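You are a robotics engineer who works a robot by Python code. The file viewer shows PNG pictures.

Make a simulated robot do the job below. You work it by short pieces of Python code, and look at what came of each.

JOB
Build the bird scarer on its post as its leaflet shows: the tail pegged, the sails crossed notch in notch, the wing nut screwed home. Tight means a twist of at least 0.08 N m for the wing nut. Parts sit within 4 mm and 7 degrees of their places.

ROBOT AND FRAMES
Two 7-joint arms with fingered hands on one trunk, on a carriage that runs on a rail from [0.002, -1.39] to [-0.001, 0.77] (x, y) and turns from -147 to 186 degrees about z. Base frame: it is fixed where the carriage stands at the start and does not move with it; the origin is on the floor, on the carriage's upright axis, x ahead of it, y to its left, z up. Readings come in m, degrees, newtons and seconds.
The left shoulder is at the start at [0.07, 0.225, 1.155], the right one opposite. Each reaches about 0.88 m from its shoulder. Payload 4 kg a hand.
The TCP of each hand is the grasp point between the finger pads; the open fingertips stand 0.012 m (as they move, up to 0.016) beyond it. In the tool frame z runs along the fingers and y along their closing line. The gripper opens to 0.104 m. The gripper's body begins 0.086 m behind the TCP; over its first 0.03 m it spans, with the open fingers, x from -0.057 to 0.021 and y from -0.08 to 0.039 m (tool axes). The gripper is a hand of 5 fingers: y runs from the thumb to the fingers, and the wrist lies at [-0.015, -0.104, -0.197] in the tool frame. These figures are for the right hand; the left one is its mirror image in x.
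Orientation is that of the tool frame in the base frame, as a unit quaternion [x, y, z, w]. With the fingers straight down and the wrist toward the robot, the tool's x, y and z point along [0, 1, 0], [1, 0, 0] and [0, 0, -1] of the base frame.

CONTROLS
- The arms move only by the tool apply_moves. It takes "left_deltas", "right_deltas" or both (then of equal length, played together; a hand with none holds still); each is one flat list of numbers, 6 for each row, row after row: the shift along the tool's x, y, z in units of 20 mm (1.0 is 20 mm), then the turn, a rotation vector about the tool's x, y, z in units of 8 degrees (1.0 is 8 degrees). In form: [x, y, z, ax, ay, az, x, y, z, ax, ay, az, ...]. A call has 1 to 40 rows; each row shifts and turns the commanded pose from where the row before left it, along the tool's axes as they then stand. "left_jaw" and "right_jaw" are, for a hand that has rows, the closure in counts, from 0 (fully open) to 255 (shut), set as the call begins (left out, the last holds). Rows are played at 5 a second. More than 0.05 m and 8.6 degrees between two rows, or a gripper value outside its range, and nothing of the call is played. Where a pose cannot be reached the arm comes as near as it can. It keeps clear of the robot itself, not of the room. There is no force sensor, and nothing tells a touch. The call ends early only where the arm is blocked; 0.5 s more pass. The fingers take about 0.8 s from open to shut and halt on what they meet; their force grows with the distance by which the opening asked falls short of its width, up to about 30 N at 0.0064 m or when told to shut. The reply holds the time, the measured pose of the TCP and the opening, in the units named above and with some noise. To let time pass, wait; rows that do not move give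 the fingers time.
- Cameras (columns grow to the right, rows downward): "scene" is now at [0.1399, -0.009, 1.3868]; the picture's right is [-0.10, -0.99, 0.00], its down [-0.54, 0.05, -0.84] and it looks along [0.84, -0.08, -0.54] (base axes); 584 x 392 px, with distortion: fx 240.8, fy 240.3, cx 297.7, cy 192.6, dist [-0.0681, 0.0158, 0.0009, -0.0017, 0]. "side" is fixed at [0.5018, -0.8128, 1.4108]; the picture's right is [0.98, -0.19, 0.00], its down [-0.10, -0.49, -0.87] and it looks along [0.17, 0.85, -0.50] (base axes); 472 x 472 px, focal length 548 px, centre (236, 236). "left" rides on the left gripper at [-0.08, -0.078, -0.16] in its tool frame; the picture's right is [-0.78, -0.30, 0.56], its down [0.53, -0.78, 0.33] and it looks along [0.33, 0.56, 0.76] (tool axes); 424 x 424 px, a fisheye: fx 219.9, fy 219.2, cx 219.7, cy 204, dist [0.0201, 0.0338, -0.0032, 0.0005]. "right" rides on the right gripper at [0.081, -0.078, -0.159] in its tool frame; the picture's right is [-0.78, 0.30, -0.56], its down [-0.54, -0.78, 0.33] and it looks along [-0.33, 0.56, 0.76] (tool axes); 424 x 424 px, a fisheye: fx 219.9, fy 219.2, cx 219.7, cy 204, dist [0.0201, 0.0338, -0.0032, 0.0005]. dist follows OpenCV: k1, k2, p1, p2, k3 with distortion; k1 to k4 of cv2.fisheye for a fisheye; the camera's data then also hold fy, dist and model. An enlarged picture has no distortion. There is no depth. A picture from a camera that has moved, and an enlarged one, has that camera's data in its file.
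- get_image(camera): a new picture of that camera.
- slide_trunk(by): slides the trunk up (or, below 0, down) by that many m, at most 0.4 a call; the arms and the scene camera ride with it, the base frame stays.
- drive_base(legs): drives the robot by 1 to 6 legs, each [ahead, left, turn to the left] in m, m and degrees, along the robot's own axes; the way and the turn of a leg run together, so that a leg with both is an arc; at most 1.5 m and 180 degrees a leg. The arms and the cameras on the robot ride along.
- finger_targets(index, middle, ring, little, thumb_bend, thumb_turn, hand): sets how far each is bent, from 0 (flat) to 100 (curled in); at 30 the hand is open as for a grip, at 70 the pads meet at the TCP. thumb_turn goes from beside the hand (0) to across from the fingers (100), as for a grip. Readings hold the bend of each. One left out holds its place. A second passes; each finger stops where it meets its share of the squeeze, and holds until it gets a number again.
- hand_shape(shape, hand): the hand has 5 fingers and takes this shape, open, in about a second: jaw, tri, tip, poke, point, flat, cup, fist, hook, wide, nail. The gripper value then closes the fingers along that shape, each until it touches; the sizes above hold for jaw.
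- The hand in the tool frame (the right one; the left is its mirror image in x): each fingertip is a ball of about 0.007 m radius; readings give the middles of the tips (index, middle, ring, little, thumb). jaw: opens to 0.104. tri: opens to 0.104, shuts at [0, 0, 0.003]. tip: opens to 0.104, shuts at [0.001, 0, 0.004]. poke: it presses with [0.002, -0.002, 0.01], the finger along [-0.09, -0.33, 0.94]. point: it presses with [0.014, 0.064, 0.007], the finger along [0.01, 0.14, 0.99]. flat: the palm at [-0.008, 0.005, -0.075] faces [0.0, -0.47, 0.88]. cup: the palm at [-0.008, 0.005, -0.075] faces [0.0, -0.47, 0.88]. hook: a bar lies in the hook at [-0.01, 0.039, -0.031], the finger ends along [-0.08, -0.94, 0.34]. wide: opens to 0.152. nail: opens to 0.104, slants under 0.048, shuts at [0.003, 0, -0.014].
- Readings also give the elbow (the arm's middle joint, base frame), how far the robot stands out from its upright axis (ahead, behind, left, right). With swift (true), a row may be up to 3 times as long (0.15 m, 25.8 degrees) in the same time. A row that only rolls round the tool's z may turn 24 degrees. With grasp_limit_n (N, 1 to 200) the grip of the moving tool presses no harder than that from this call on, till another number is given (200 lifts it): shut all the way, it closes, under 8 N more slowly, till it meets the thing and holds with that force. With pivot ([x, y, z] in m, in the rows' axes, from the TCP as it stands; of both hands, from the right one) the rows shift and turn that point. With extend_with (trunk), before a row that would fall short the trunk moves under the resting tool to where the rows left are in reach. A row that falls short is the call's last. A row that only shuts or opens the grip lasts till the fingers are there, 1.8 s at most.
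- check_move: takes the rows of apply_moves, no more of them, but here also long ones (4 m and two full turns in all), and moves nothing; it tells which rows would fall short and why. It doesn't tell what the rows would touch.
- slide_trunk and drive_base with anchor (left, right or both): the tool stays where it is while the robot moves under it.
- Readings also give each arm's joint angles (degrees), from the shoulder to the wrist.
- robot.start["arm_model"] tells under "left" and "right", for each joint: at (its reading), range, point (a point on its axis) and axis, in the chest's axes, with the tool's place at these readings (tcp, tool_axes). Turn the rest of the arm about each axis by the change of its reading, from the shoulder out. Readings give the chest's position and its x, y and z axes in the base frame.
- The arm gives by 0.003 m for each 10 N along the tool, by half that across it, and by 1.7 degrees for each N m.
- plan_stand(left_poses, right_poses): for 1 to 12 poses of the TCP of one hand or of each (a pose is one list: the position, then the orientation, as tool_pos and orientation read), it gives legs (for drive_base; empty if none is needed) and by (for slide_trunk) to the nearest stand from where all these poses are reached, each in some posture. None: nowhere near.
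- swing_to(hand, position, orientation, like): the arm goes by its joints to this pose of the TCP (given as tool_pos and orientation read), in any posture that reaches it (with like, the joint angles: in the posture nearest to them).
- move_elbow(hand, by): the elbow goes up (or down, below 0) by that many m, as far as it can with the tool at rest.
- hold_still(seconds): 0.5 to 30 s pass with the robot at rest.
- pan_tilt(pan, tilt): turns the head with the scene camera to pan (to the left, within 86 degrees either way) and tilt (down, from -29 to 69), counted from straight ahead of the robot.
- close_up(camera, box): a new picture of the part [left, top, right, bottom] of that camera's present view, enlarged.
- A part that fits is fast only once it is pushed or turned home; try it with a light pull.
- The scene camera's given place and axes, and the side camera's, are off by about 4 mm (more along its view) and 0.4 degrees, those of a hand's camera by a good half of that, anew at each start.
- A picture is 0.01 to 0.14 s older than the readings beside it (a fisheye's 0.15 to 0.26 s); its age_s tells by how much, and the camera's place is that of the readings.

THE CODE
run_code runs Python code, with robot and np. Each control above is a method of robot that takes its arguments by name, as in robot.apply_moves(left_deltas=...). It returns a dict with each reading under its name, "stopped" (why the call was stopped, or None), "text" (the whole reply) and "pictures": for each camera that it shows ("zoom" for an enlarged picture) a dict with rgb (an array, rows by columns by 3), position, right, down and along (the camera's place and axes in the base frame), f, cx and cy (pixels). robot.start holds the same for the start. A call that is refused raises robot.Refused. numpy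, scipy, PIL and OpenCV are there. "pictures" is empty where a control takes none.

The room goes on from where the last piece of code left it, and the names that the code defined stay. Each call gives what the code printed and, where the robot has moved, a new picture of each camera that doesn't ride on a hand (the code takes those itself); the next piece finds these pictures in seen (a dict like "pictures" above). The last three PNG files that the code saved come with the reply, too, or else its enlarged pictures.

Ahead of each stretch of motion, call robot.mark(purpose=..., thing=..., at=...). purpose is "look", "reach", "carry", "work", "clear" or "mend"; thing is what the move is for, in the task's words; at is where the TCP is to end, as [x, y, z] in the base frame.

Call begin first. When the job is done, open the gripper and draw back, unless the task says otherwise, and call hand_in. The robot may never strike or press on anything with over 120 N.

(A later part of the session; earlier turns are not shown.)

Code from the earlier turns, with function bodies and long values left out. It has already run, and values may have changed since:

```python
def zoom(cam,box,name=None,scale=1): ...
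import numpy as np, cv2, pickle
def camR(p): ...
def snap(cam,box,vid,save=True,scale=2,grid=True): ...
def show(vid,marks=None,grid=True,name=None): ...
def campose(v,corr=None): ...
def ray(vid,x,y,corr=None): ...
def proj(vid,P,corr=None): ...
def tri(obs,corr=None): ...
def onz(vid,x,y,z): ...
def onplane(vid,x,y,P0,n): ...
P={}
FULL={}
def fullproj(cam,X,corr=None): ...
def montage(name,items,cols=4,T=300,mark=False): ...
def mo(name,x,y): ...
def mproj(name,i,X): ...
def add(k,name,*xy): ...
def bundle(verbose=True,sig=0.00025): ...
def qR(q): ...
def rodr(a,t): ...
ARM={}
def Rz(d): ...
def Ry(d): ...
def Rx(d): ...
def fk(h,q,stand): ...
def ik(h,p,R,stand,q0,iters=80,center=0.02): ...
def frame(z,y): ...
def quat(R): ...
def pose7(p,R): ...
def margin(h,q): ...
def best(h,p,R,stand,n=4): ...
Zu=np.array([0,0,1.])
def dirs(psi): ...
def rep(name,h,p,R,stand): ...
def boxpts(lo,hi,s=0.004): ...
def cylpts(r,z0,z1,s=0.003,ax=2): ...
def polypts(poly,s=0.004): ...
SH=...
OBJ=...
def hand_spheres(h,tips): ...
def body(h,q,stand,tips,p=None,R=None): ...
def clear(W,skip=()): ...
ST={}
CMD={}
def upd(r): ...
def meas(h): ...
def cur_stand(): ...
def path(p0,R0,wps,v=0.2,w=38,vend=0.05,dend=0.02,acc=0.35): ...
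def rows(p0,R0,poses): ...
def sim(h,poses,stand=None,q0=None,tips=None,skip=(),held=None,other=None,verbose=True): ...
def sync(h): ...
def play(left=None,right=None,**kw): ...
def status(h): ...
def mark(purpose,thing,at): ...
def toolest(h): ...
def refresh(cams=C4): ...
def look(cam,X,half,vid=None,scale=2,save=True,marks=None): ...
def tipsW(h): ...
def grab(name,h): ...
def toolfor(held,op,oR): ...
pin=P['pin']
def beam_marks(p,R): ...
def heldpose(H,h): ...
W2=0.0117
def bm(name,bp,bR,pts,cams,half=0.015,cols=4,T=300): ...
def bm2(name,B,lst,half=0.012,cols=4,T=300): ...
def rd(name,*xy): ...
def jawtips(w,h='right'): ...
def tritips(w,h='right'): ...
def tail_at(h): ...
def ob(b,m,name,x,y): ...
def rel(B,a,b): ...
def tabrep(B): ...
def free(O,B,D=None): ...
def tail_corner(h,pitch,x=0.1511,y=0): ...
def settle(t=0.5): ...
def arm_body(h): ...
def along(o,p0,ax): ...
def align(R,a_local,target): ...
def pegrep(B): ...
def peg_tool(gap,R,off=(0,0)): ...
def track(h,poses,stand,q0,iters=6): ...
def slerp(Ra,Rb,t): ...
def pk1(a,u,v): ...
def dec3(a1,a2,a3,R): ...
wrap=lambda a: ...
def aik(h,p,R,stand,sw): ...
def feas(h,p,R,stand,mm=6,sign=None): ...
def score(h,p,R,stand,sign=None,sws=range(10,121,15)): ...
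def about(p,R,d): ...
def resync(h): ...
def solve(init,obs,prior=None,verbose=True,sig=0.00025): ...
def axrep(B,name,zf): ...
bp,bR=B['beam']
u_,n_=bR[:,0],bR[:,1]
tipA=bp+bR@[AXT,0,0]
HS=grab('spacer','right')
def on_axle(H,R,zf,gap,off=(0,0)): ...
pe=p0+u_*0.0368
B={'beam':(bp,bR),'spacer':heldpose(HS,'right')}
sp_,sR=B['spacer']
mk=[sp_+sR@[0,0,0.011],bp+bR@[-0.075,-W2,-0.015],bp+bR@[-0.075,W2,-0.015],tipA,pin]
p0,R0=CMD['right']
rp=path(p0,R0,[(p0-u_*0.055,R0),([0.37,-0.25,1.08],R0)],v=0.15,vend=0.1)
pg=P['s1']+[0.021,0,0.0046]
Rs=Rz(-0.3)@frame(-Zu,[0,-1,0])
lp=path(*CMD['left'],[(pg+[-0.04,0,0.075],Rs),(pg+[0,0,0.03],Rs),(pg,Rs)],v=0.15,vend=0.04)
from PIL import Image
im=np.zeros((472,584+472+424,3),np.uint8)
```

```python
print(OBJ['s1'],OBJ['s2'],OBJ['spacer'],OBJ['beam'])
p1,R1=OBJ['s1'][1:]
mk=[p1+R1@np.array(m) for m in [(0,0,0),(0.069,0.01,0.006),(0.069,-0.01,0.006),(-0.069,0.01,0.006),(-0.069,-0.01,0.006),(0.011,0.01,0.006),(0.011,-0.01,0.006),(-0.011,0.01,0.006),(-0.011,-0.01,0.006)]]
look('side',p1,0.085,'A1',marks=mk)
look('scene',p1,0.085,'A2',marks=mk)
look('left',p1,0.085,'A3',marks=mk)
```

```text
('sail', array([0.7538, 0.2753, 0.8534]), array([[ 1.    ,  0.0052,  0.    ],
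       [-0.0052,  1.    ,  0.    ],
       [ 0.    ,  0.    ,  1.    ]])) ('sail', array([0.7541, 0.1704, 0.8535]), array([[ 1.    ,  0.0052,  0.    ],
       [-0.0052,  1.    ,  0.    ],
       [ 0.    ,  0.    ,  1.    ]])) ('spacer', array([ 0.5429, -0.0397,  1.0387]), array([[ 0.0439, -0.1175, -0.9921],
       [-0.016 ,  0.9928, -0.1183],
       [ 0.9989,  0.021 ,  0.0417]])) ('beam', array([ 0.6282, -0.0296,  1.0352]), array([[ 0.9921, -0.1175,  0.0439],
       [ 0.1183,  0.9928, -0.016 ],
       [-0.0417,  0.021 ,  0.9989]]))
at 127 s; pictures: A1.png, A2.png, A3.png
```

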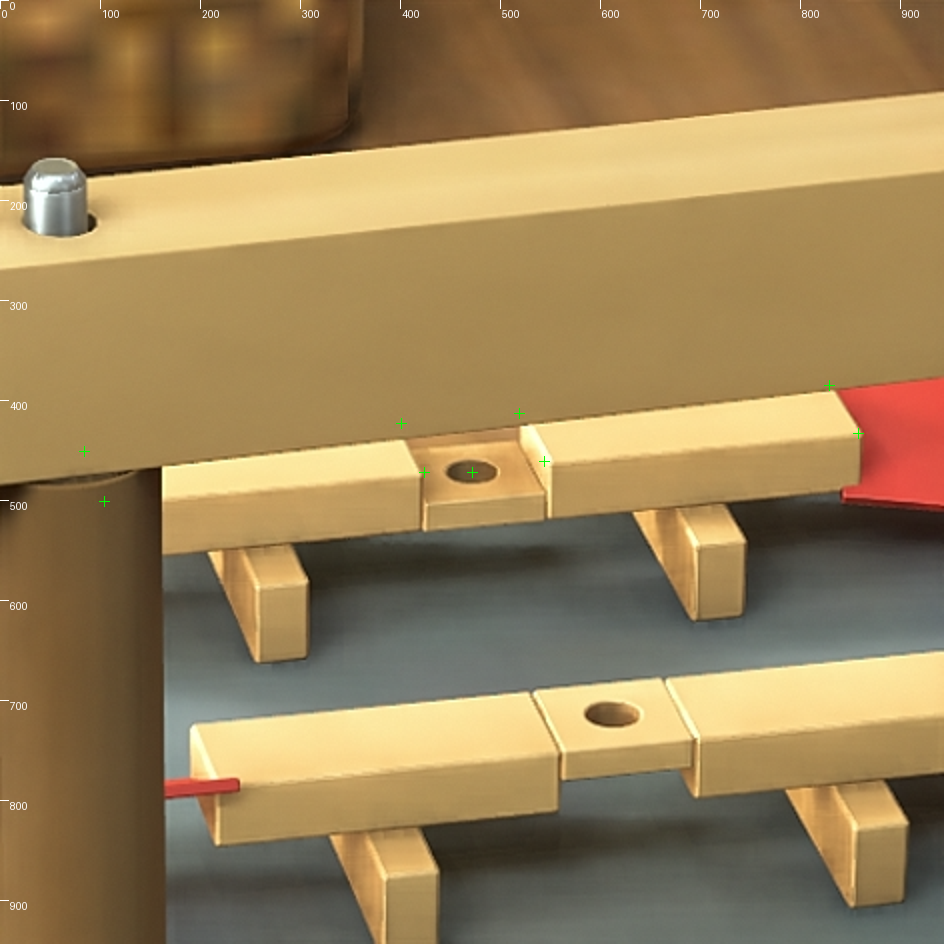

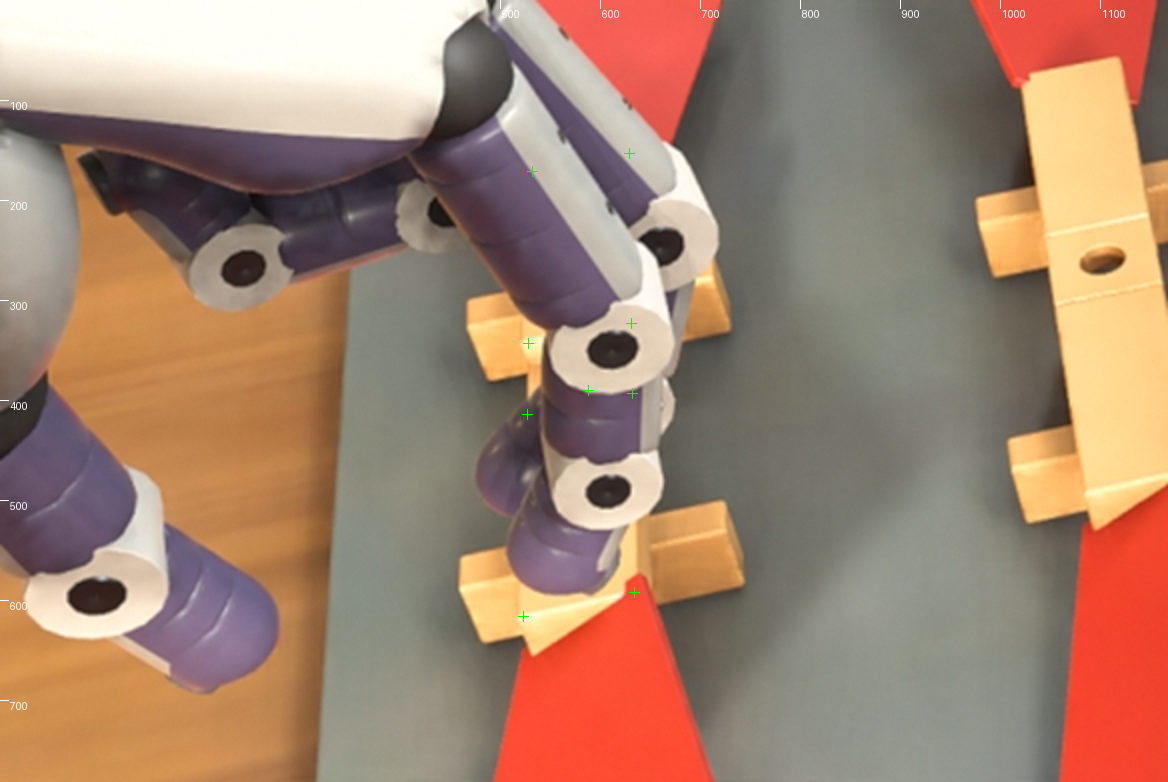

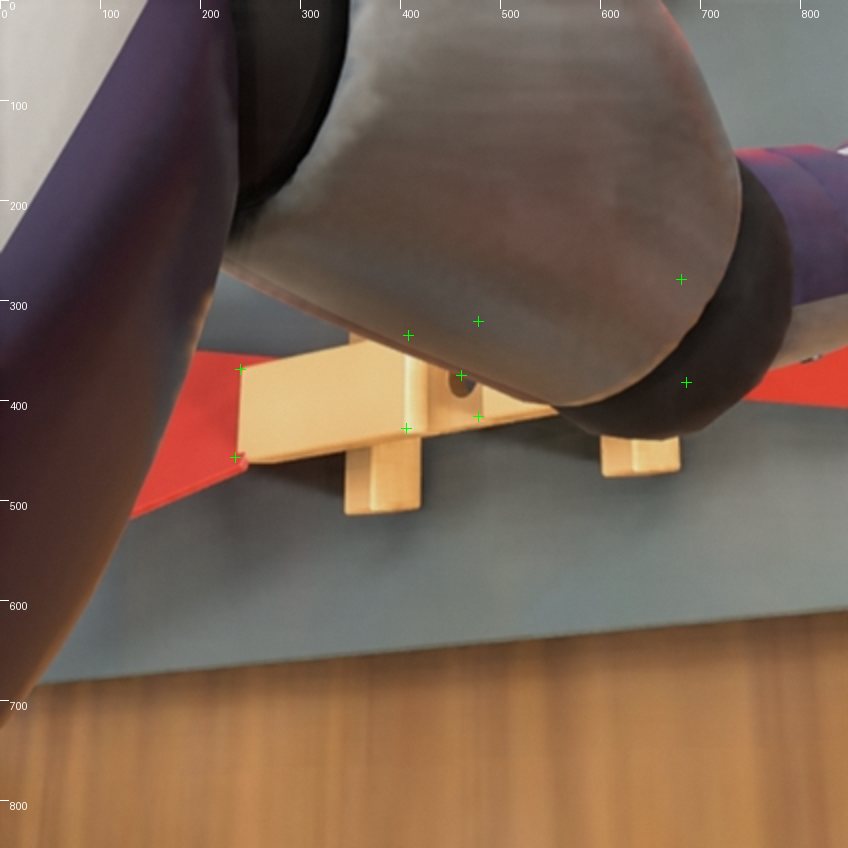

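```python
mark('clear','spacer',rp[-1][0])
play(right=rp)
mark('reach','sail 1',pg)
upd(robot.hand_shape(shape='jaw',hand='left'))
sim('left',lp,tips=jawtips(0.040,'left'))
play(left=lp,left_jaw=157)
settle()
print(ST['left_fingertips'], tipsW('left'))
mk=[p1+R1@np.array(m) for m in [(0,0,0),(0.069,0.01,0.006),(0.069,-0.01,0.006),(-0.069,0.01,0.006),(-0.069,-0.01,0.006)]]+list(tipsW('left'))
look('side',p1+[0.02,0,0],0.07,'A1',marks=mk)
look('scene',p1+[0.02,0,0],0.07,'A2',marks=mk)
look('left',p1+[0.02,0,0],0.07,'A3',marks=mk)
```

```text
right t 130.2 pos [ 0.3697 -0.2507  1.0811] err mm [-0.3 -0.7  1.1] deg [0.18 0.21 0.03] w 0.0495 q [38.9, 69.8, -38.8, 107.0, -20.0, 45.4, 8.3]
left 14 rows; ik err 0.0000 margin (np.float64(27.043937215824286), 0, array([ 73.,  88., -65., 117., 105., -62., -19.])) end q [ 68.  52. -63.  45. 110. -75. -76.] elbow [0.485 0.473 1.078]
  clear: {'s1': (10, 13, 23), 's2': (47, 13, 35), 'room': (17, 13, 30)}
left t 134.3 pos [0.7753 0.2757 0.8585] err mm [0.5 0.4 0.5] deg [-0.11  0.   -0.27] w 0.0395 q [68.0, 52.3, -64.4, 44.9, 111.1, -74.9, -76.2]
[[-0.0061, 0.0277, 0.0038], [0.0117, 0.0269, 0.005], [0.0262, 0.0281, -0.0005], [0.0421, 0.0305, -0.012], [-0.0003, -0.0283, 0.0026]] [[0.7686 0.2476 0.8542]
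 [0.7864 0.2483 0.853 ]
 [0.8009 0.247  0.8585]
 [0.8167 0.2445 0.87  ]
 [0.7747 0.3036 0.8554]]
at 135 s; pictures: scene, side, A1.png, A2.png, A3.png
```

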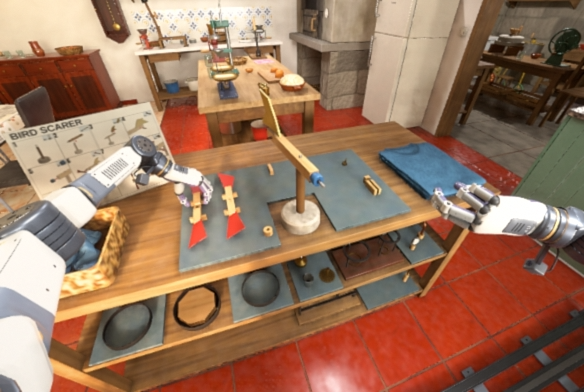

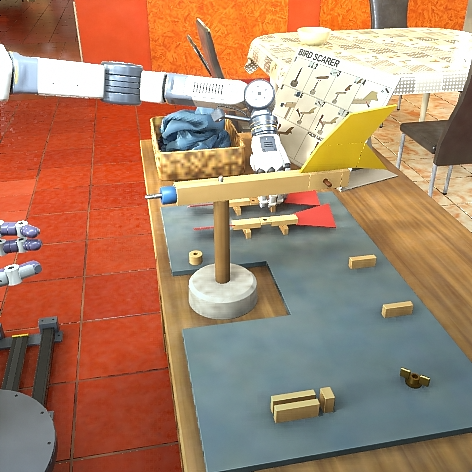

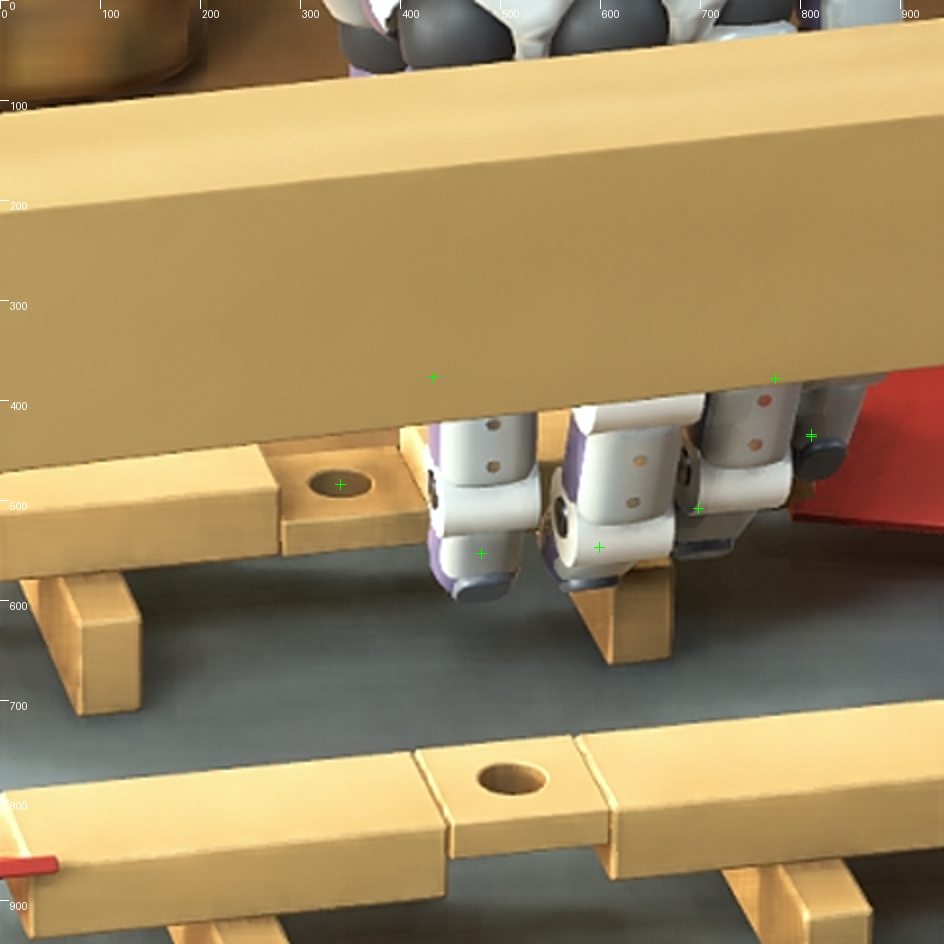

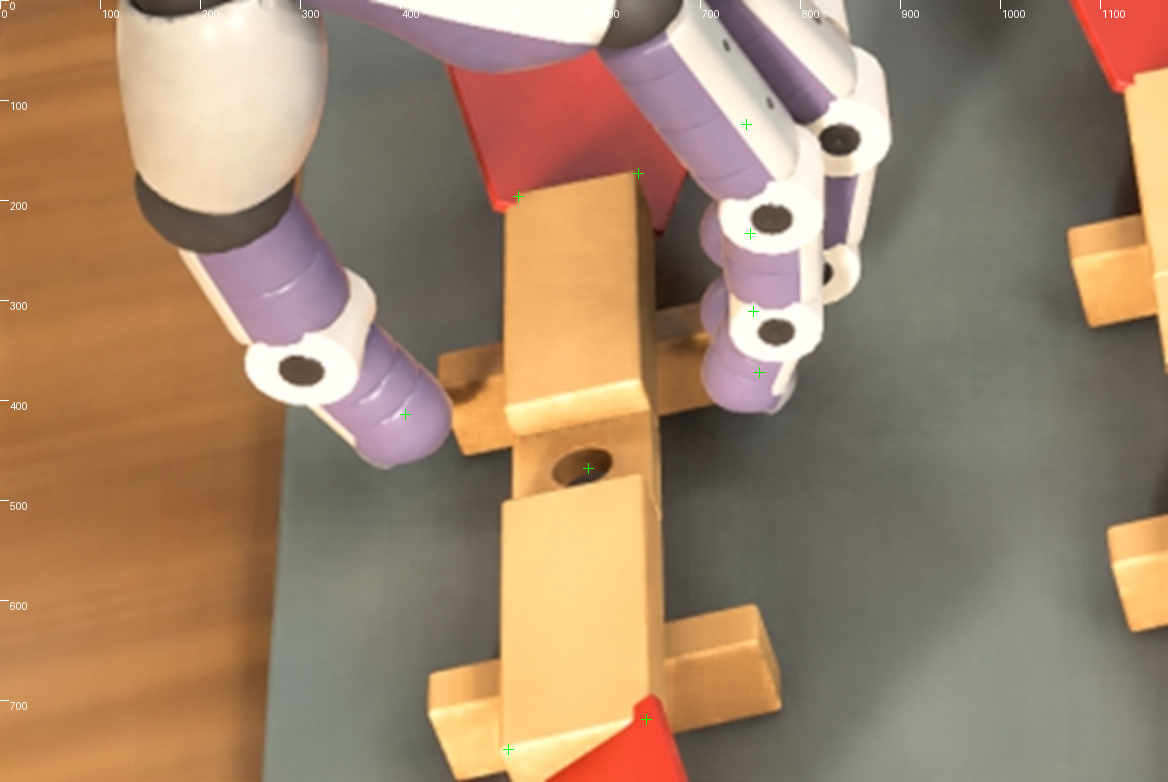

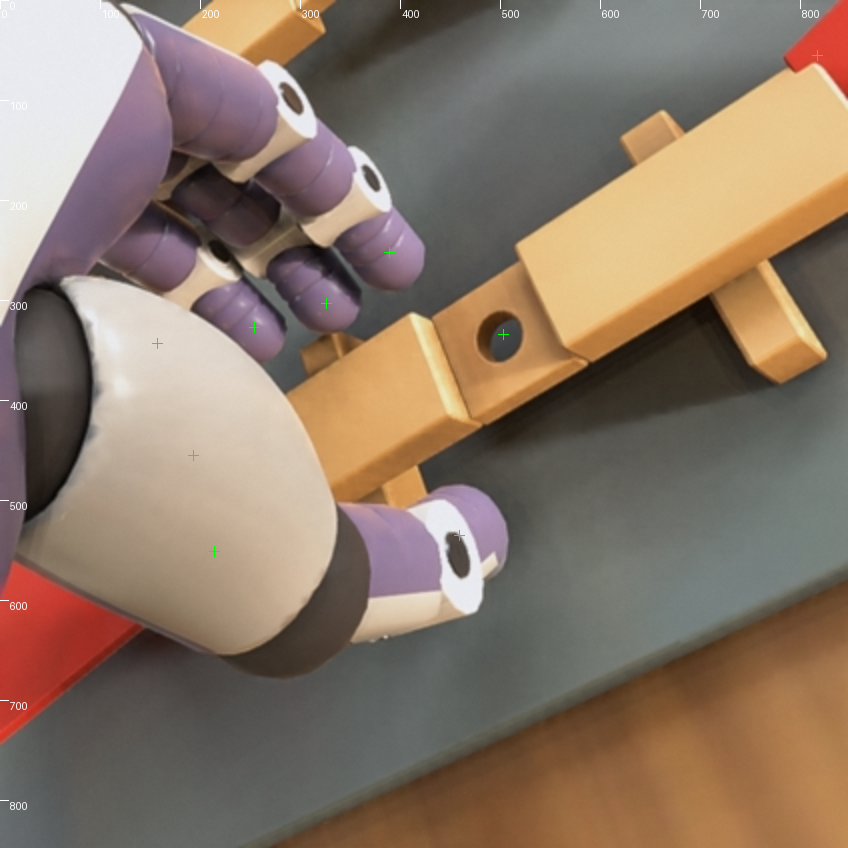

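```python
H1=grab('s1','left'); print(H1)
st=cur_stand(); print(st)
Rin=frame(u_,Zu)
pin_,Rin=on_axle(H1,Rin,-0.006,0.012)
print(pin_,Rin)
for sw in range(-30,120,10):
    s=[a for a in aik('left',pin_,Rin,st,sw) if a[0]>0]
    for a in s: print(sw,round(a[0]),a[1].round(0),a[2].round(3))
print(ARM['left']['rng'])
p0,R0=CMD['left']
wps=[(p0+[0,0,0.035],R0),(np.array([0.68,0.27,0.97]),slerp(R0,Rin,0.15)),(np.array([0.53,0.19,1.03]),slerp(R0,Rin,0.6)),(np.array([0.465,0.06,1.04]),slerp(R0,Rin,0.95)),(pin_-u_*0.02,Rin),(pin_,Rin)]
lp=path(p0,R0,wps,v=0.18,w=36)
sim('left',lp,tips=jawtips(0.02,'left'),held=H1,other=arm_body('right'))
print(robot.check_move(left_deltas=rows(p0,R0,lp))['text'])
```

```text
('s1', array([-0.021 ,  0.0001,  0.0046]), array([[ 1.,  0.,  0.],
       [-0., -1.,  0.],
       [ 0.,  0., -1.]]))
(0.1972, np.float64(-30.324073429160837), 1.1584)
[ 0.4827 -0.0258  1.0411] [[-0.1184  0.0414  0.9921]
 [ 0.993   0.0049  0.1183]
 [ 0.      0.9991 -0.0417]]
-20 1 [   1.  -22.  -33.   99. -137.  -58.   85.] [0.125 0.228 0.847]
-20 1 [  1. -22. -33.  99.  43.  58. -95.] [0.125 0.228 0.847]
-10 7 [   6.  -16.  -38.   99. -128.  -64.   79.] [0.162 0.243 0.837]
-10 7 [   6.  -16.  -38.   99.   52.   64. -101.] [0.162 0.243 0.837]
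0 13 [  10.  -10.  -43.   99. -120.  -70.   74.] [0.202 0.255 0.834]
0 13 [  10.  -10.  -43.   99.   60.   70. -106.] [0.202 0.255 0.834]
10 18 [  16.   -5.  -49.   99. -113.  -77.   71.] [0.242 0.265 0.837]
10 18 [  16.   -5.  -49.   99.   67.   77. -109.] [0.242 0.265 0.837]
20 23 [  22.   -0.  -56.   99. -106.  -85.   68.] [0.282 0.271 0.847]
20 23 [  22.   -0.  -56.   99.   74.   85. -112.] [0.282 0.271 0.847]
30 23 [  28.    3.  -63.   99. -100.  -92.   66.] [0.32  0.273 0.862]
30 23 [  28.    3.  -63.   99.   80.   92. -114.] [0.32  0.273 0.862]
40 15 [  35.    6.  -70.   99.  -94. -100.   65.] [0.356 0.271 0.884]
40 15 [  35.    6.  -70.   99.   86.  100. -115.] [0.356 0.271 0.884]
50 7 [  42.    8.  -78.   99.  -88. -108.   65.] [0.388 0.265 0.909]
50 7 [  42.    8.  -78.   99.   92.  108. -115.] [0.388 0.265 0.909]
[[ -66.  170.]
 [ -23.  147.]
 [-147.  147.]
 [   2.  144.]
 [-164.  164.]
 [-115.  115.]
 [-172.  172.]]
left 25 rows; ik err 0.1183 margin (np.float64(1.0), 10, array([ 74.,  98., -89., 143.,  -6., -36.,  71.])) end q [ 35.   6. -70.  99. -94. -99.  65.] elbow [0.354 0.271 0.882]
  clear: {'beam': (20, 24, 23), 'spacer': (37, 24, 23), 's2': (57, 0, 35), 'room': (27, 0, 23), 'held-beam': (13, 24, 96), 'held-spacer': (37, 24, 84), 'held-s2': (48, 1, 279), 'held-room': (20, 0, 279)}
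left hand would fall short: row 12, 13, 14, 15, 16, 17, 18, 19, 20, 21, 22, 23 (row 12: joint 4 at its end (1 is at the shoulder); short by 0.023 m and 7.0 degrees; another posture of the arm reaches the last pose; with extend_with the robot looks for a place from which the rows are in reach)
left fingertips at the last pose, as now bent (base frame): [[0.489, -0.031, 1.068], [0.487, -0.014, 1.068], [0.481, 0.001, 1.07], [0.467, 0.015, 1.072], [0.485, -0.025, 1.013]]
at 135 s; pictures: scene, side
```

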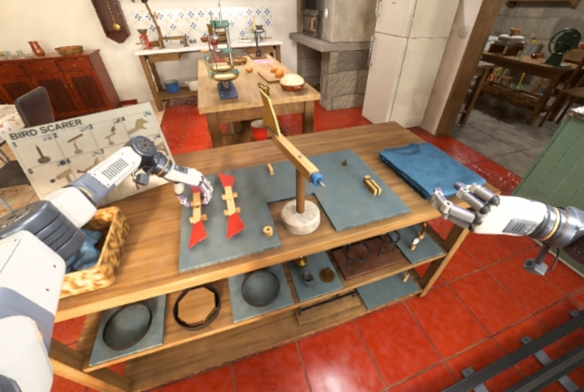

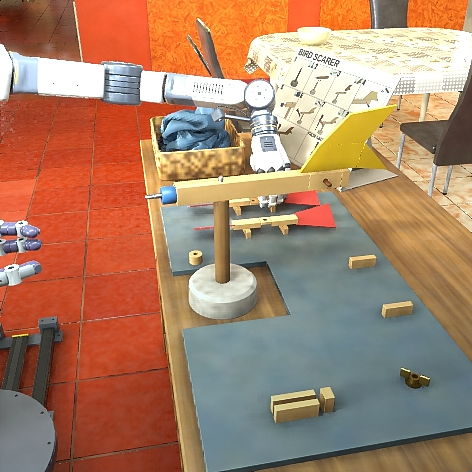

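```python
qa,_,_=ik('left',p0+[-0.01,0,0.07],R0,st,ST['left_joint angles'],center=0.0)
print(qa.round(0))
ppre=pin_-u_*0.025+n_*0.02
for sw in (25,):
    for a in [a for a in aik('left',ppre,Rin,st,sw) if a[0]>0]:
        qb=a[1]; print('goal',qb.round(0))
        poses=[]
        for t in np.linspace(0,1,13):
            q=qa+(qb-qa)*t; x,Rc,pts,_=fk('left',q,st); poses.append((x,Rc))
            sp=x+Rc@H1[1]; d=Rc@H1[2][:,0]
            W=body('left',q,st,jawtips(0.02,'left'),x,Rc); c=clear(W,('s1',))
            X=(SH['sail'][::3]@H1[2].T+H1[1])@Rc.T+x; c2=clear(np.c_[X,np.zeros(len(X))],('s1',))
            print(round(t,2),x.round(3),'z',Rc[:,2].round(2),'bar',d.round(2),{k:round(v[0]*1000) for k,v in c.items() if v[0]<0.05},{k:round(v[0]*1000) for k,v in c2.items() if v[0]<0.05})
```

```text
[ 73.  57. -64.  53. 110. -79. -68.]
goal [  23.    3.  -63.  104. -104.  -91.   64.]
0.0 [0.765 0.275 0.928] z [ 0.  0. -1.] bar [ 1.   -0.01  0.  ] {} {'room': 28}
0.08 [0.75  0.271 0.868] z [-0.02  0.28 -0.96] bar [ 1.    0.03 -0.01] {'s2': 42, 'room': 21} {'room': 9}
0.17 [0.741 0.266 0.824] z [ 0.03  0.51 -0.86] bar [1.   0.06 0.07] {'s2': 15, 'room': -8} {'s2': 46, 'room': 4}
0.25 [0.737 0.254 0.795] z [ 0.12  0.67 -0.74] bar [0.97 0.07 0.22] {'s2': -10, 'room': -8} {'room': 2}
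0.33 [0.735 0.231 0.779] z [ 0.23  0.75 -0.62] bar [0.91 0.06 0.41] {'s2': -16, 'room': -13} {'room': 1}
0.42 [0.729 0.195 0.774] z [ 0.36  0.77 -0.53] bar [0.79 0.06 0.61] {'s2': -5, 'room': -12} {'s2': 24, 'room': 2}
0.5 [0.717 0.151 0.781] z [ 0.48  0.75 -0.46] bar [0.61 0.09 0.79] {'post': 22, 's2': 18, 'room': -19} {'s2': 1, 'room': 3}
0.58 [0.694 0.102 0.799] z [ 0.6   0.68 -0.42] bar [0.4  0.19 0.89] {'post': -10, 'room': -15} {'s2': 36, 'room': 1}
0.67 [0.662 0.054 0.829] z [ 0.72  0.58 -0.39] bar [0.2  0.36 0.91] {'post': -15, 'room': -6} {'post': 17, 'room': 2}
0.75 [0.619 0.013 0.871] z [ 0.82  0.46 -0.35] bar [0.03 0.58 0.82] {'post': -6, 'room': 24} {'post': 1, 'room': 3}
0.83 [ 0.569 -0.013  0.923] z [ 0.9   0.32 -0.29] bar [-0.08  0.78  0.61] {'post': 29, 'beam': 27, 'spacer': 30} {'post': 4, 'room': 5}
0.92 [ 0.513 -0.021  0.982] z [ 0.96  0.2  -0.18] bar [-0.13  0.94  0.33] {'beam': 13, 'spacer': 18} {'beam': 43, 'spacer': 40}
1.0 [ 0.455 -0.009  1.042] z [ 0.99  0.12 -0.04] bar [-0.12  0.99  0.  ] {'beam': 50} {'beam': 38}
goal [  23.    3.  -63.  104.   76.   91. -116.]
0.0 [0.765 0.275 0.928] z [ 0.  0. -1.] bar [ 1.   -0.01  0.  ] {} {'room': 28}
0.08 [0.78  0.201 0.894] z [ 0.19 -0.05 -0.98] bar [ 0.98 -0.06  0.19] {'s2': 24} {'s2': 18, 'room': 13}
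0.17 [0.782 0.126 0.87 ] z [ 0.36 -0.15 -0.92] bar [ 0.92 -0.1   0.37] {'s2': 11, 'room': 28} {'s2': 18, 'room': 2}
0.25 [0.77  0.05  0.857] z [ 0.5  -0.26 -0.83] bar [ 0.84 -0.1   0.54] {'room': 15} {'post': 30, 'room': 2}
0.33 [ 0.745 -0.019  0.857] z [ 0.61 -0.39 -0.69] bar [ 0.74 -0.05  0.67] {'post': 19, 's2': 4, 'room': 13} {'post': 5, 'room': 2}
0.42 [ 0.708 -0.079  0.87 ] z [ 0.69 -0.49 -0.53] bar [0.63 0.06 0.77] {'post': -15, 's2': 28, 'room': 6} {'post': 3, 'room': 2}
0.5 [ 0.665 -0.124  0.895] z [ 0.75 -0.56 -0.35] bar [0.54 0.22 0.81] {'post': -16, 'beam': 50, 's2': 34, 'room': -13} {'post': 33, 'beam': 47, 'room': 2}
0.58 [ 0.62  -0.15   0.928] z [ 0.8  -0.58 -0.16] bar [0.45 0.4  0.8 ] {'post': 32, 'beam': 42, 'spacer': 48, 'room': 17} {'beam': 37, 'room': 2}
0.67 [ 0.576 -0.156  0.966] z [ 0.85 -0.53 -0.  ] bar [0.37 0.59 0.71] {'beam': 41, 'spacer': 36, 'room': 39} {'post': 23, 'beam': 15, 'room': 3}
0.75 [ 0.539 -0.141  1.002] z [ 0.9  -0.42  0.11] bar [0.29 0.77 0.57] {'beam': 36} {'post': 47, 'beam': 1, 'spacer': 13}
0.83 [ 0.507 -0.108  1.03 ] z [ 0.96 -0.26  0.14] bar [0.18 0.9  0.38] {'beam': 27, 'spacer': 37} {'beam': 1, 'spacer': 8}
0.92 [ 0.481 -0.062  1.044] z [ 0.99 -0.07  0.09] bar [0.05 0.98 0.18] {'beam': 20, 'spacer': 40} {'beam': 14, 'spacer': 36}
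1.0 [ 0.456 -0.009  1.042] z [ 0.99  0.12 -0.04] bar [-0.12  0.99  0.  ] {'beam': 50} {'beam': 37}
at 135 s; pictures: none, as the robot has not moved
```

```python
def trypath(wps,v=0.18,w=36,H=None,show=True):
    lp=path(p0,R0,wps,v=v,w=w)
    sim('left',lp,tips=jawtips(0.02,'left'),held=H,other=arm_body('right'))
    print('  ',robot.check_move(left_deltas=rows(p0,R0,lp[:40]))['text'].split('\n')[0][:400]); return lp
A=np.array
c1=trypath([(p0+[0,0,0.035],R0),(A([0.74,0.26,0.98]),slerp(R0,Rin,0.2)),(A([0.67,0.23,1.04]),slerp(R0,Rin,0.6)),(A([0.56,0.19,1.04]),slerp(R0,Rin,0.95)),(A([0.475,0.11,1.04]),Rin),(pin_-u_*0.02+n_*0.03,Rin),(pin_,Rin)],H=H1)
c2=trypath([(p0+[0,0,0.035],R0),(A([0.72,0.25,0.98]),slerp(R0,Rin,0.2)),(A([0.63,0.21,1.02]),slerp(R0,Rin,0.6)),(A([0.53,0.16,1.03]),slerp(R0,Rin,0.9)),(A([0.47,0.08,1.04]),Rin),(pin_,Rin)],H=H1)
# alternative order: first pitch up (thumb left), then roll thumb down
Rtl=frame(u_,-n_)
c3=trypath([(p0+[0,0,0.035],R0),(A([0.70,0.22,1.0]),slerp(R0,Rtl,0.4)),(A([0.60,0.14,1.05]),slerp(slerp(R0,Rtl,0.85),Rin,0.15)),(A([0.50,0.09,1.05]),slerp(Rtl,Rin,0.5)),(A([0.46,0.03,1.04]),slerp(Rtl,Rin,0.9)),(pin_,Rin)],H=H1)
# alternative order: first yaw (thumb toward robot), then pitch up
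Ry0=frame(-Zu,u_)
c4=trypath([(p0+[0,0,0.035],R0),(A([0.70,0.26,0.95]),slerp(R0,Ry0,0.4)),(A([0.60,0.24,0.98]),slerp(slerp(R0,Ry0,0.85),Rin,0.2)),(A([0.51,0.19,1.01]),slerp(Ry0,Rin,0.65)),(A([0.47,0.08,1.04]),slerp(Ry0,Rin,0.95)),(pin_,Rin)],H=H1)
```

```text
left 29 rows; ik err 0.0000 margin (np.float64(9.525501954213183), 15, array([ 41.,  74., -71., 134., -50., -80.,  91.])) end q [  28.    3.  -63.   99. -100.  -92.   66.] elbow [0.322 0.273 0.863]
  clear: {'beam': (20, 28, 23), 'spacer': (37, 28, 23), 's2': (56, 0, 35), 'room': (27, 0, 23), 'held-post': (56, 18, 378), 'held-beam': (5, 21, 367), 'held-spacer': (8, 20, 380), 'held-s2': (48, 1, 279), 'held-room': (20, 0, 279)}
   every row is in reach
left 27 rows; ik err 0.0000 margin (np.float64(4.974594845450952), 14, array([ 41.,  75., -72., 139., -45., -75.,  87.])) end q [ 29.   4. -64.  99. -99. -94.  66.] elbow [0.328 0.273 0.866]
  clear: {'beam': (20, 26, 23), 'spacer': (37, 26, 23), 's2': (56, 0, 35), 'room': (27, 0, 23), 'held-beam': (4, 19, 368), 'held-spacer': (14, 18, 381), 'held-s2': (48, 1, 279), 'held-room': (19, 0, 279)}
   every row is in reach
left 28 rows; ik err 0.0000 margin (np.float64(2.707232066547135), 14, array([ 49.,  57., -71., 141., -29., -80.,  16.])) end q [ 29.   4. -64.  99. -99. -93.  66.] elbow [0.327 0.273 0.866]
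  clear: {'beam': (20, 27, 23), 'spacer': (37, 27, 23), 's2': (56, 0, 35), 'room': (27, 0, 23), 'held-post': (58, 16, 378), 'held-beam': (13, 27, 96), 'held-spacer': (37, 27, 84), 'held-s2': (25, 12, 378), 'held-room': (20, 0, 279)}
   every row is in reach
left 30 rows; ik err 0.0541 margin (np.float64(1.0), 16, array([  64.,   65.,  -77.,  143.,    5., -110.,   93.])) end q [  28.    3.  -63.   99. -100.  -92.   66.] elbow [0.32  0.273 0.862]
  clear: {'beam': (20, 29, 23), 'spacer': (37, 29, 23), 's2': (57, 0, 35), 'room': (27, 0, 23), 'held-beam': (4, 22, 381), 'held-spacer': (21, 21, 382), 'held-s2': (48, 1, 279), 'held-room': (20, 0, 279)}
   left hand would fall short: row 17, 18, 19, 20, 21, 22 (row 17: joint 4 at its end (1 is at the shoulder); short by 0.013 m and 5.0 degrees; another posture of the arm reaches the last pose; with extend_with the robot looks for a place from which the rows are in reach)
at 135 s; pictures: scene, side
```

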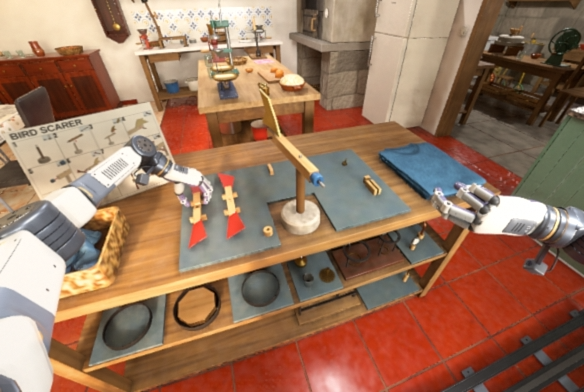

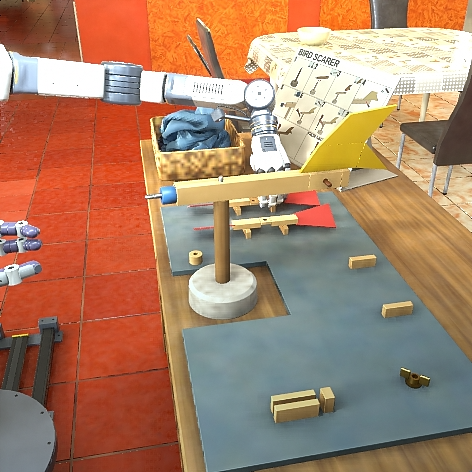

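```python
def prof(lp,H,h='left',w=0.02,skip=()):
    q=np.array(ST[h+'_joint angles'],float); st=cur_stand()
    for i,(p,R) in enumerate(lp):
        q,e,pts=ik(h,p,R,st,q,iters=14,center=0.005)
        c=clear(body(h,q,st,jawtips(w,h),p,R),(H[0],)+tuple(skip)); X=(SH[OBJ[H[0]][0]][::2]@H[2].T+H[1])@R.T+p; c2=clear(np.c_[X,np.zeros(len(X))],(H[0],)+tuple(skip))
        print(i,p.round(3),q.round(0),'el',pts[3].round(2),{k:round(v[0]*1000) for k,v in c.items() if v[0]<0.06},{k:round(v[0]*1000) for k,v in c2.items() if v[0]<0.06})
c1=trypath([(p0+[0,0,0.035],R0),(A([0.75,0.26,0.98]),slerp(R0,Rin,0.2)),(A([0.69,0.24,1.03]),slerp(R0,Rin,0.6)),(A([0.57,0.215,1.02]),slerp(R0,Rin,0.97)),(A([0.48,0.16,1.02]),Rin),(A([0.46,0.06,1.035]),Rin),(pin_-u_*0.012,Rin),(pin_,Rin)],H=H1)
prof(c1,H1)
```

```text
left 31 rows; ik err 0.0000 margin (np.float64(11.920366427617836), 20, array([  21.,   46.,  -67.,  129.,  -89., -103.,   77.])) end q [  26.    2.  -60.   99. -102.  -89.   67.] elbow [0.307 0.272 0.856]
  clear: {'beam': (20, 30, 23), 'spacer': (37, 30, 23), 's2': (56, 0, 35), 'room': (27, 0, 23), 'held-beam': (13, 30, 96), 'held-spacer': (33, 22, 380), 'held-s2': (48, 1, 279), 'held-room': (20, 0, 279)}
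   every row is in reach
0 [0.775 0.275 0.868] [ 69.  53. -64.  46. 110. -76. -75.] el [0.48 0.47 1.09] {'s2': 56, 'room': 27} {'s2': 51, 'room': 19}
1 [0.775 0.275 0.893] [ 71.  54. -64.  47. 110. -78. -73.] el [0.49 0.48 1.1 ] {'room': 50} {'s2': 48, 'room': 28}
2 [0.771 0.272 0.927] [ 71.  58. -62.  56. 110. -74. -67.] el [0.48 0.5  1.1 ] {} {'room': 25}
3 [0.764 0.268 0.95 ] [ 68.  64. -60.  68. 110. -66. -61.] el [0.46 0.54 1.11] {} {'room': 22}
4 [0.757 0.264 0.968] [ 65.  70. -58.  77. 110. -57. -55.] el [0.44 0.56 1.11] {} {'room': 29}
5 [0.749 0.26  0.981] [ 62.  75. -57.  86. 109. -47. -50.] el [0.42 0.58 1.12] {} {'room': 39}
6 [0.741 0.256 0.993] [ 59.  79. -57.  93. 106. -37. -43.] el [0.41 0.6  1.13] {} {'room': 50}
7 [0.734 0.253 1.003] [ 57.  83. -58. 100.  98. -26. -33.] el [0.39 0.62 1.14] {} {'room': 58}
8 [0.727 0.251 1.012] [ 56.  86. -60. 107.  79. -17. -12.] el [0.38 0.63 1.14] {} {}
9 [0.719 0.248 1.02 ] [ 51.  88. -58. 112.  36. -14.  31.] el [0.37 0.63 1.15] {} {}
10 [0.71  0.246 1.025] [ 46.  89. -56. 117.  -4. -19.  71.] el [0.36 0.64 1.15] {} {}
11 [0.7   0.243 1.029] [ 43.  89. -57. 122. -22. -29.  88.] el [0.36 0.64 1.15] {} {}
12 [0.688 0.24  1.03 ] [ 41.  88. -59. 125. -32. -41.  94.] el [0.37 0.64 1.14] {} {}
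13 [0.676 0.237 1.029] [ 38.  85. -61. 128. -39. -53.  97.] el [0.38 0.63 1.13] {} {}
14 [0.663 0.234 1.028] [ 36.  81. -62. 130. -45. -64.  97.] el [0.38 0.62 1.11] {} {}
15 [0.649 0.232 1.026] [ 34.  76. -64. 130. -51. -74.  96.] el [0.39 0.61 1.08] {} {}
16 [0.633 0.229 1.024] [ 31.  70. -64. 130. -58. -83.  94.] el [0.4  0.59 1.05] {} {}
17 [0.615 0.226 1.022] [ 29.  64. -65. 129. -66. -91.  92.] el [0.4  0.57 1.02] {} {}
18 [0.588 0.22  1.02 ] [ 26.  57. -65. 128. -75. -98.  88.] el [0.4  0.55 0.98] {} {}
19 [0.554 0.209 1.02 ] [  24.   51.  -66.  128.  -82. -102.   82.] el [0.39 0.53 0.95] {} {}
20 [0.522 0.195 1.02 ] [  21.   46.  -67.  129.  -89. -103.   77.] el [0.37 0.51 0.93] {} {'beam': 52, 'spacer': 50}
21 [0.493 0.175 1.02 ] [  19.   39.  -67.  129.  -95. -103.   72.] el [0.36 0.48 0.9 ] {} {'beam': 45, 'spacer': 38}
22 [0.474 0.146 1.021] [  19.   32.  -67.  126.  -99. -101.   68.] el [0.34 0.45 0.88] {} {'beam': 22, 'spacer': 33}
23 [0.466 0.112 1.027] [  19.   25.  -67.  123. -101.  -98.   65.] el [0.33 0.41 0.86] {} {'beam': 21, 'spacer': 38}
24 [0.461 0.078 1.033] [  20.   18.  -66.  118. -102.  -96.   63.] el [0.33 0.37 0.85] {} {'beam': 27, 'spacer': 44}
25 [0.46  0.043 1.037] [  22.   12.  -65.  113. -102.  -94.   63.] el [0.32 0.34 0.85] {} {'beam': 26, 'spacer': 50}
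26 [0.462 0.012 1.039] [  24.    7.  -64.  108. -102.  -93.   64.] el [0.31 0.31 0.85] {'beam': 57} {'beam': 29, 'spacer': 53}
27 [ 0.464 -0.01   1.04 ] [  25.    4.  -63.  103. -103.  -92.   64.] el [0.31 0.29 0.85] {'beam': 41, 'spacer': 57} {'beam': 29, 'spacer': 53}
28 [ 0.467 -0.023  1.041] [  25.    2.  -62.  101. -103.  -91.   65.] el [0.3  0.27 0.85] {'beam': 34, 'spacer': 53} {'beam': 28, 'spacer': 52}
29 [ 0.474 -0.027  1.041] [  26.    2.  -61.  100. -102.  -90.   66.] el [0.3  0.27 0.86] {'beam': 26, 'spacer': 45} {'beam': 21, 'spacer': 45}
30 [ 0.483 -0.026  1.041] [  26.    2.  -60.   99. -102.  -89.   67.] el [0.31 0.27 0.86] {'beam': 20, 'spacer': 37} {'beam': 13, 'spacer': 37}
at 135 s; pictures: scene, side
```

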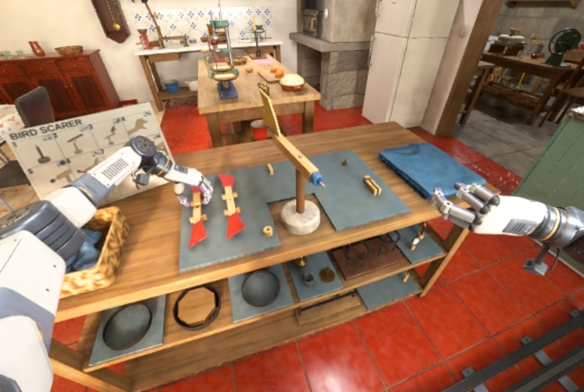

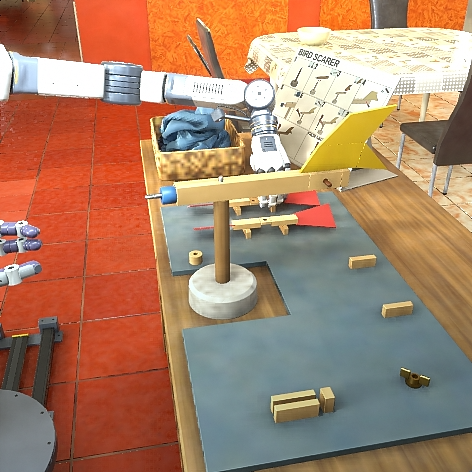

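```python
mark('reach','sail 1',p0)
play(left=[CMD['left']],left_jaw=255,grasp_limit_n=14)
print(ST['left_fingertips'])
mark('carry','sail 1',pin_)
play(left=path(p0,R0,[(p0+[0,0,0.02],R0),(p0+[-0.002,-0.002,0.06],R0)],v=0.12,vend=0.12))
settle()
print(ST['left_fingertips'])
sp,sR=heldpose(H1,'left'); B={'s1':(sp,sR)}
SP=[(0,0,0),(0.069,0.01,0.006),(0.069,-0.01,0.006),(-0.069,0.01,0.006),(-0.069,-0.01,0.006),(-0.0117,0.01,0.006),(-0.0117,-0.01,0.006)]
mk=[sp+sR@np.array(m) for m in SP]
look('side',sp,0.09,'A1',marks=mk)
look('scene',sp,0.09,'A2',marks=mk)
look('left',sp+[-0.02,0,0],0.07,'A3',marks=mk)
```

```text
left t 136.6 pos [0.775  0.2754 0.8589] err mm [0.2 0.1 0.9] deg [-0.11  0.   -0.27] w 0.015 q [68.0, 52.3, -64.4, 45.0, 111.1, -74.9, -76.1]
[[-0.0061, 0.0155, 0.0055], [0.0111, 0.0152, 0.0038], [0.0279, 0.0134, -0.0001], [0.0428, 0.0109, -0.0125], [-0.0011, -0.0161, 0.0035]]
left t 137.8 pos [0.7719 0.2745 0.9196] err mm [-0.9  1.2  1.6] deg [-0.   -0.11 -0.27] w 0.0146 q [75.3, 55.4, -67.9, 50.0, 111.8, -78.4, -70.3]
[[-0.0061, 0.0155, 0.0055], [0.0111, 0.0152, 0.0038], [0.0278, 0.0133, -0.0006], [0.0428, 0.0109, -0.0125], [-0.0011, -0.0161, 0.0035]]
at 138 s; pictures: scene, side, A1.png, A2.png, A3.png
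```

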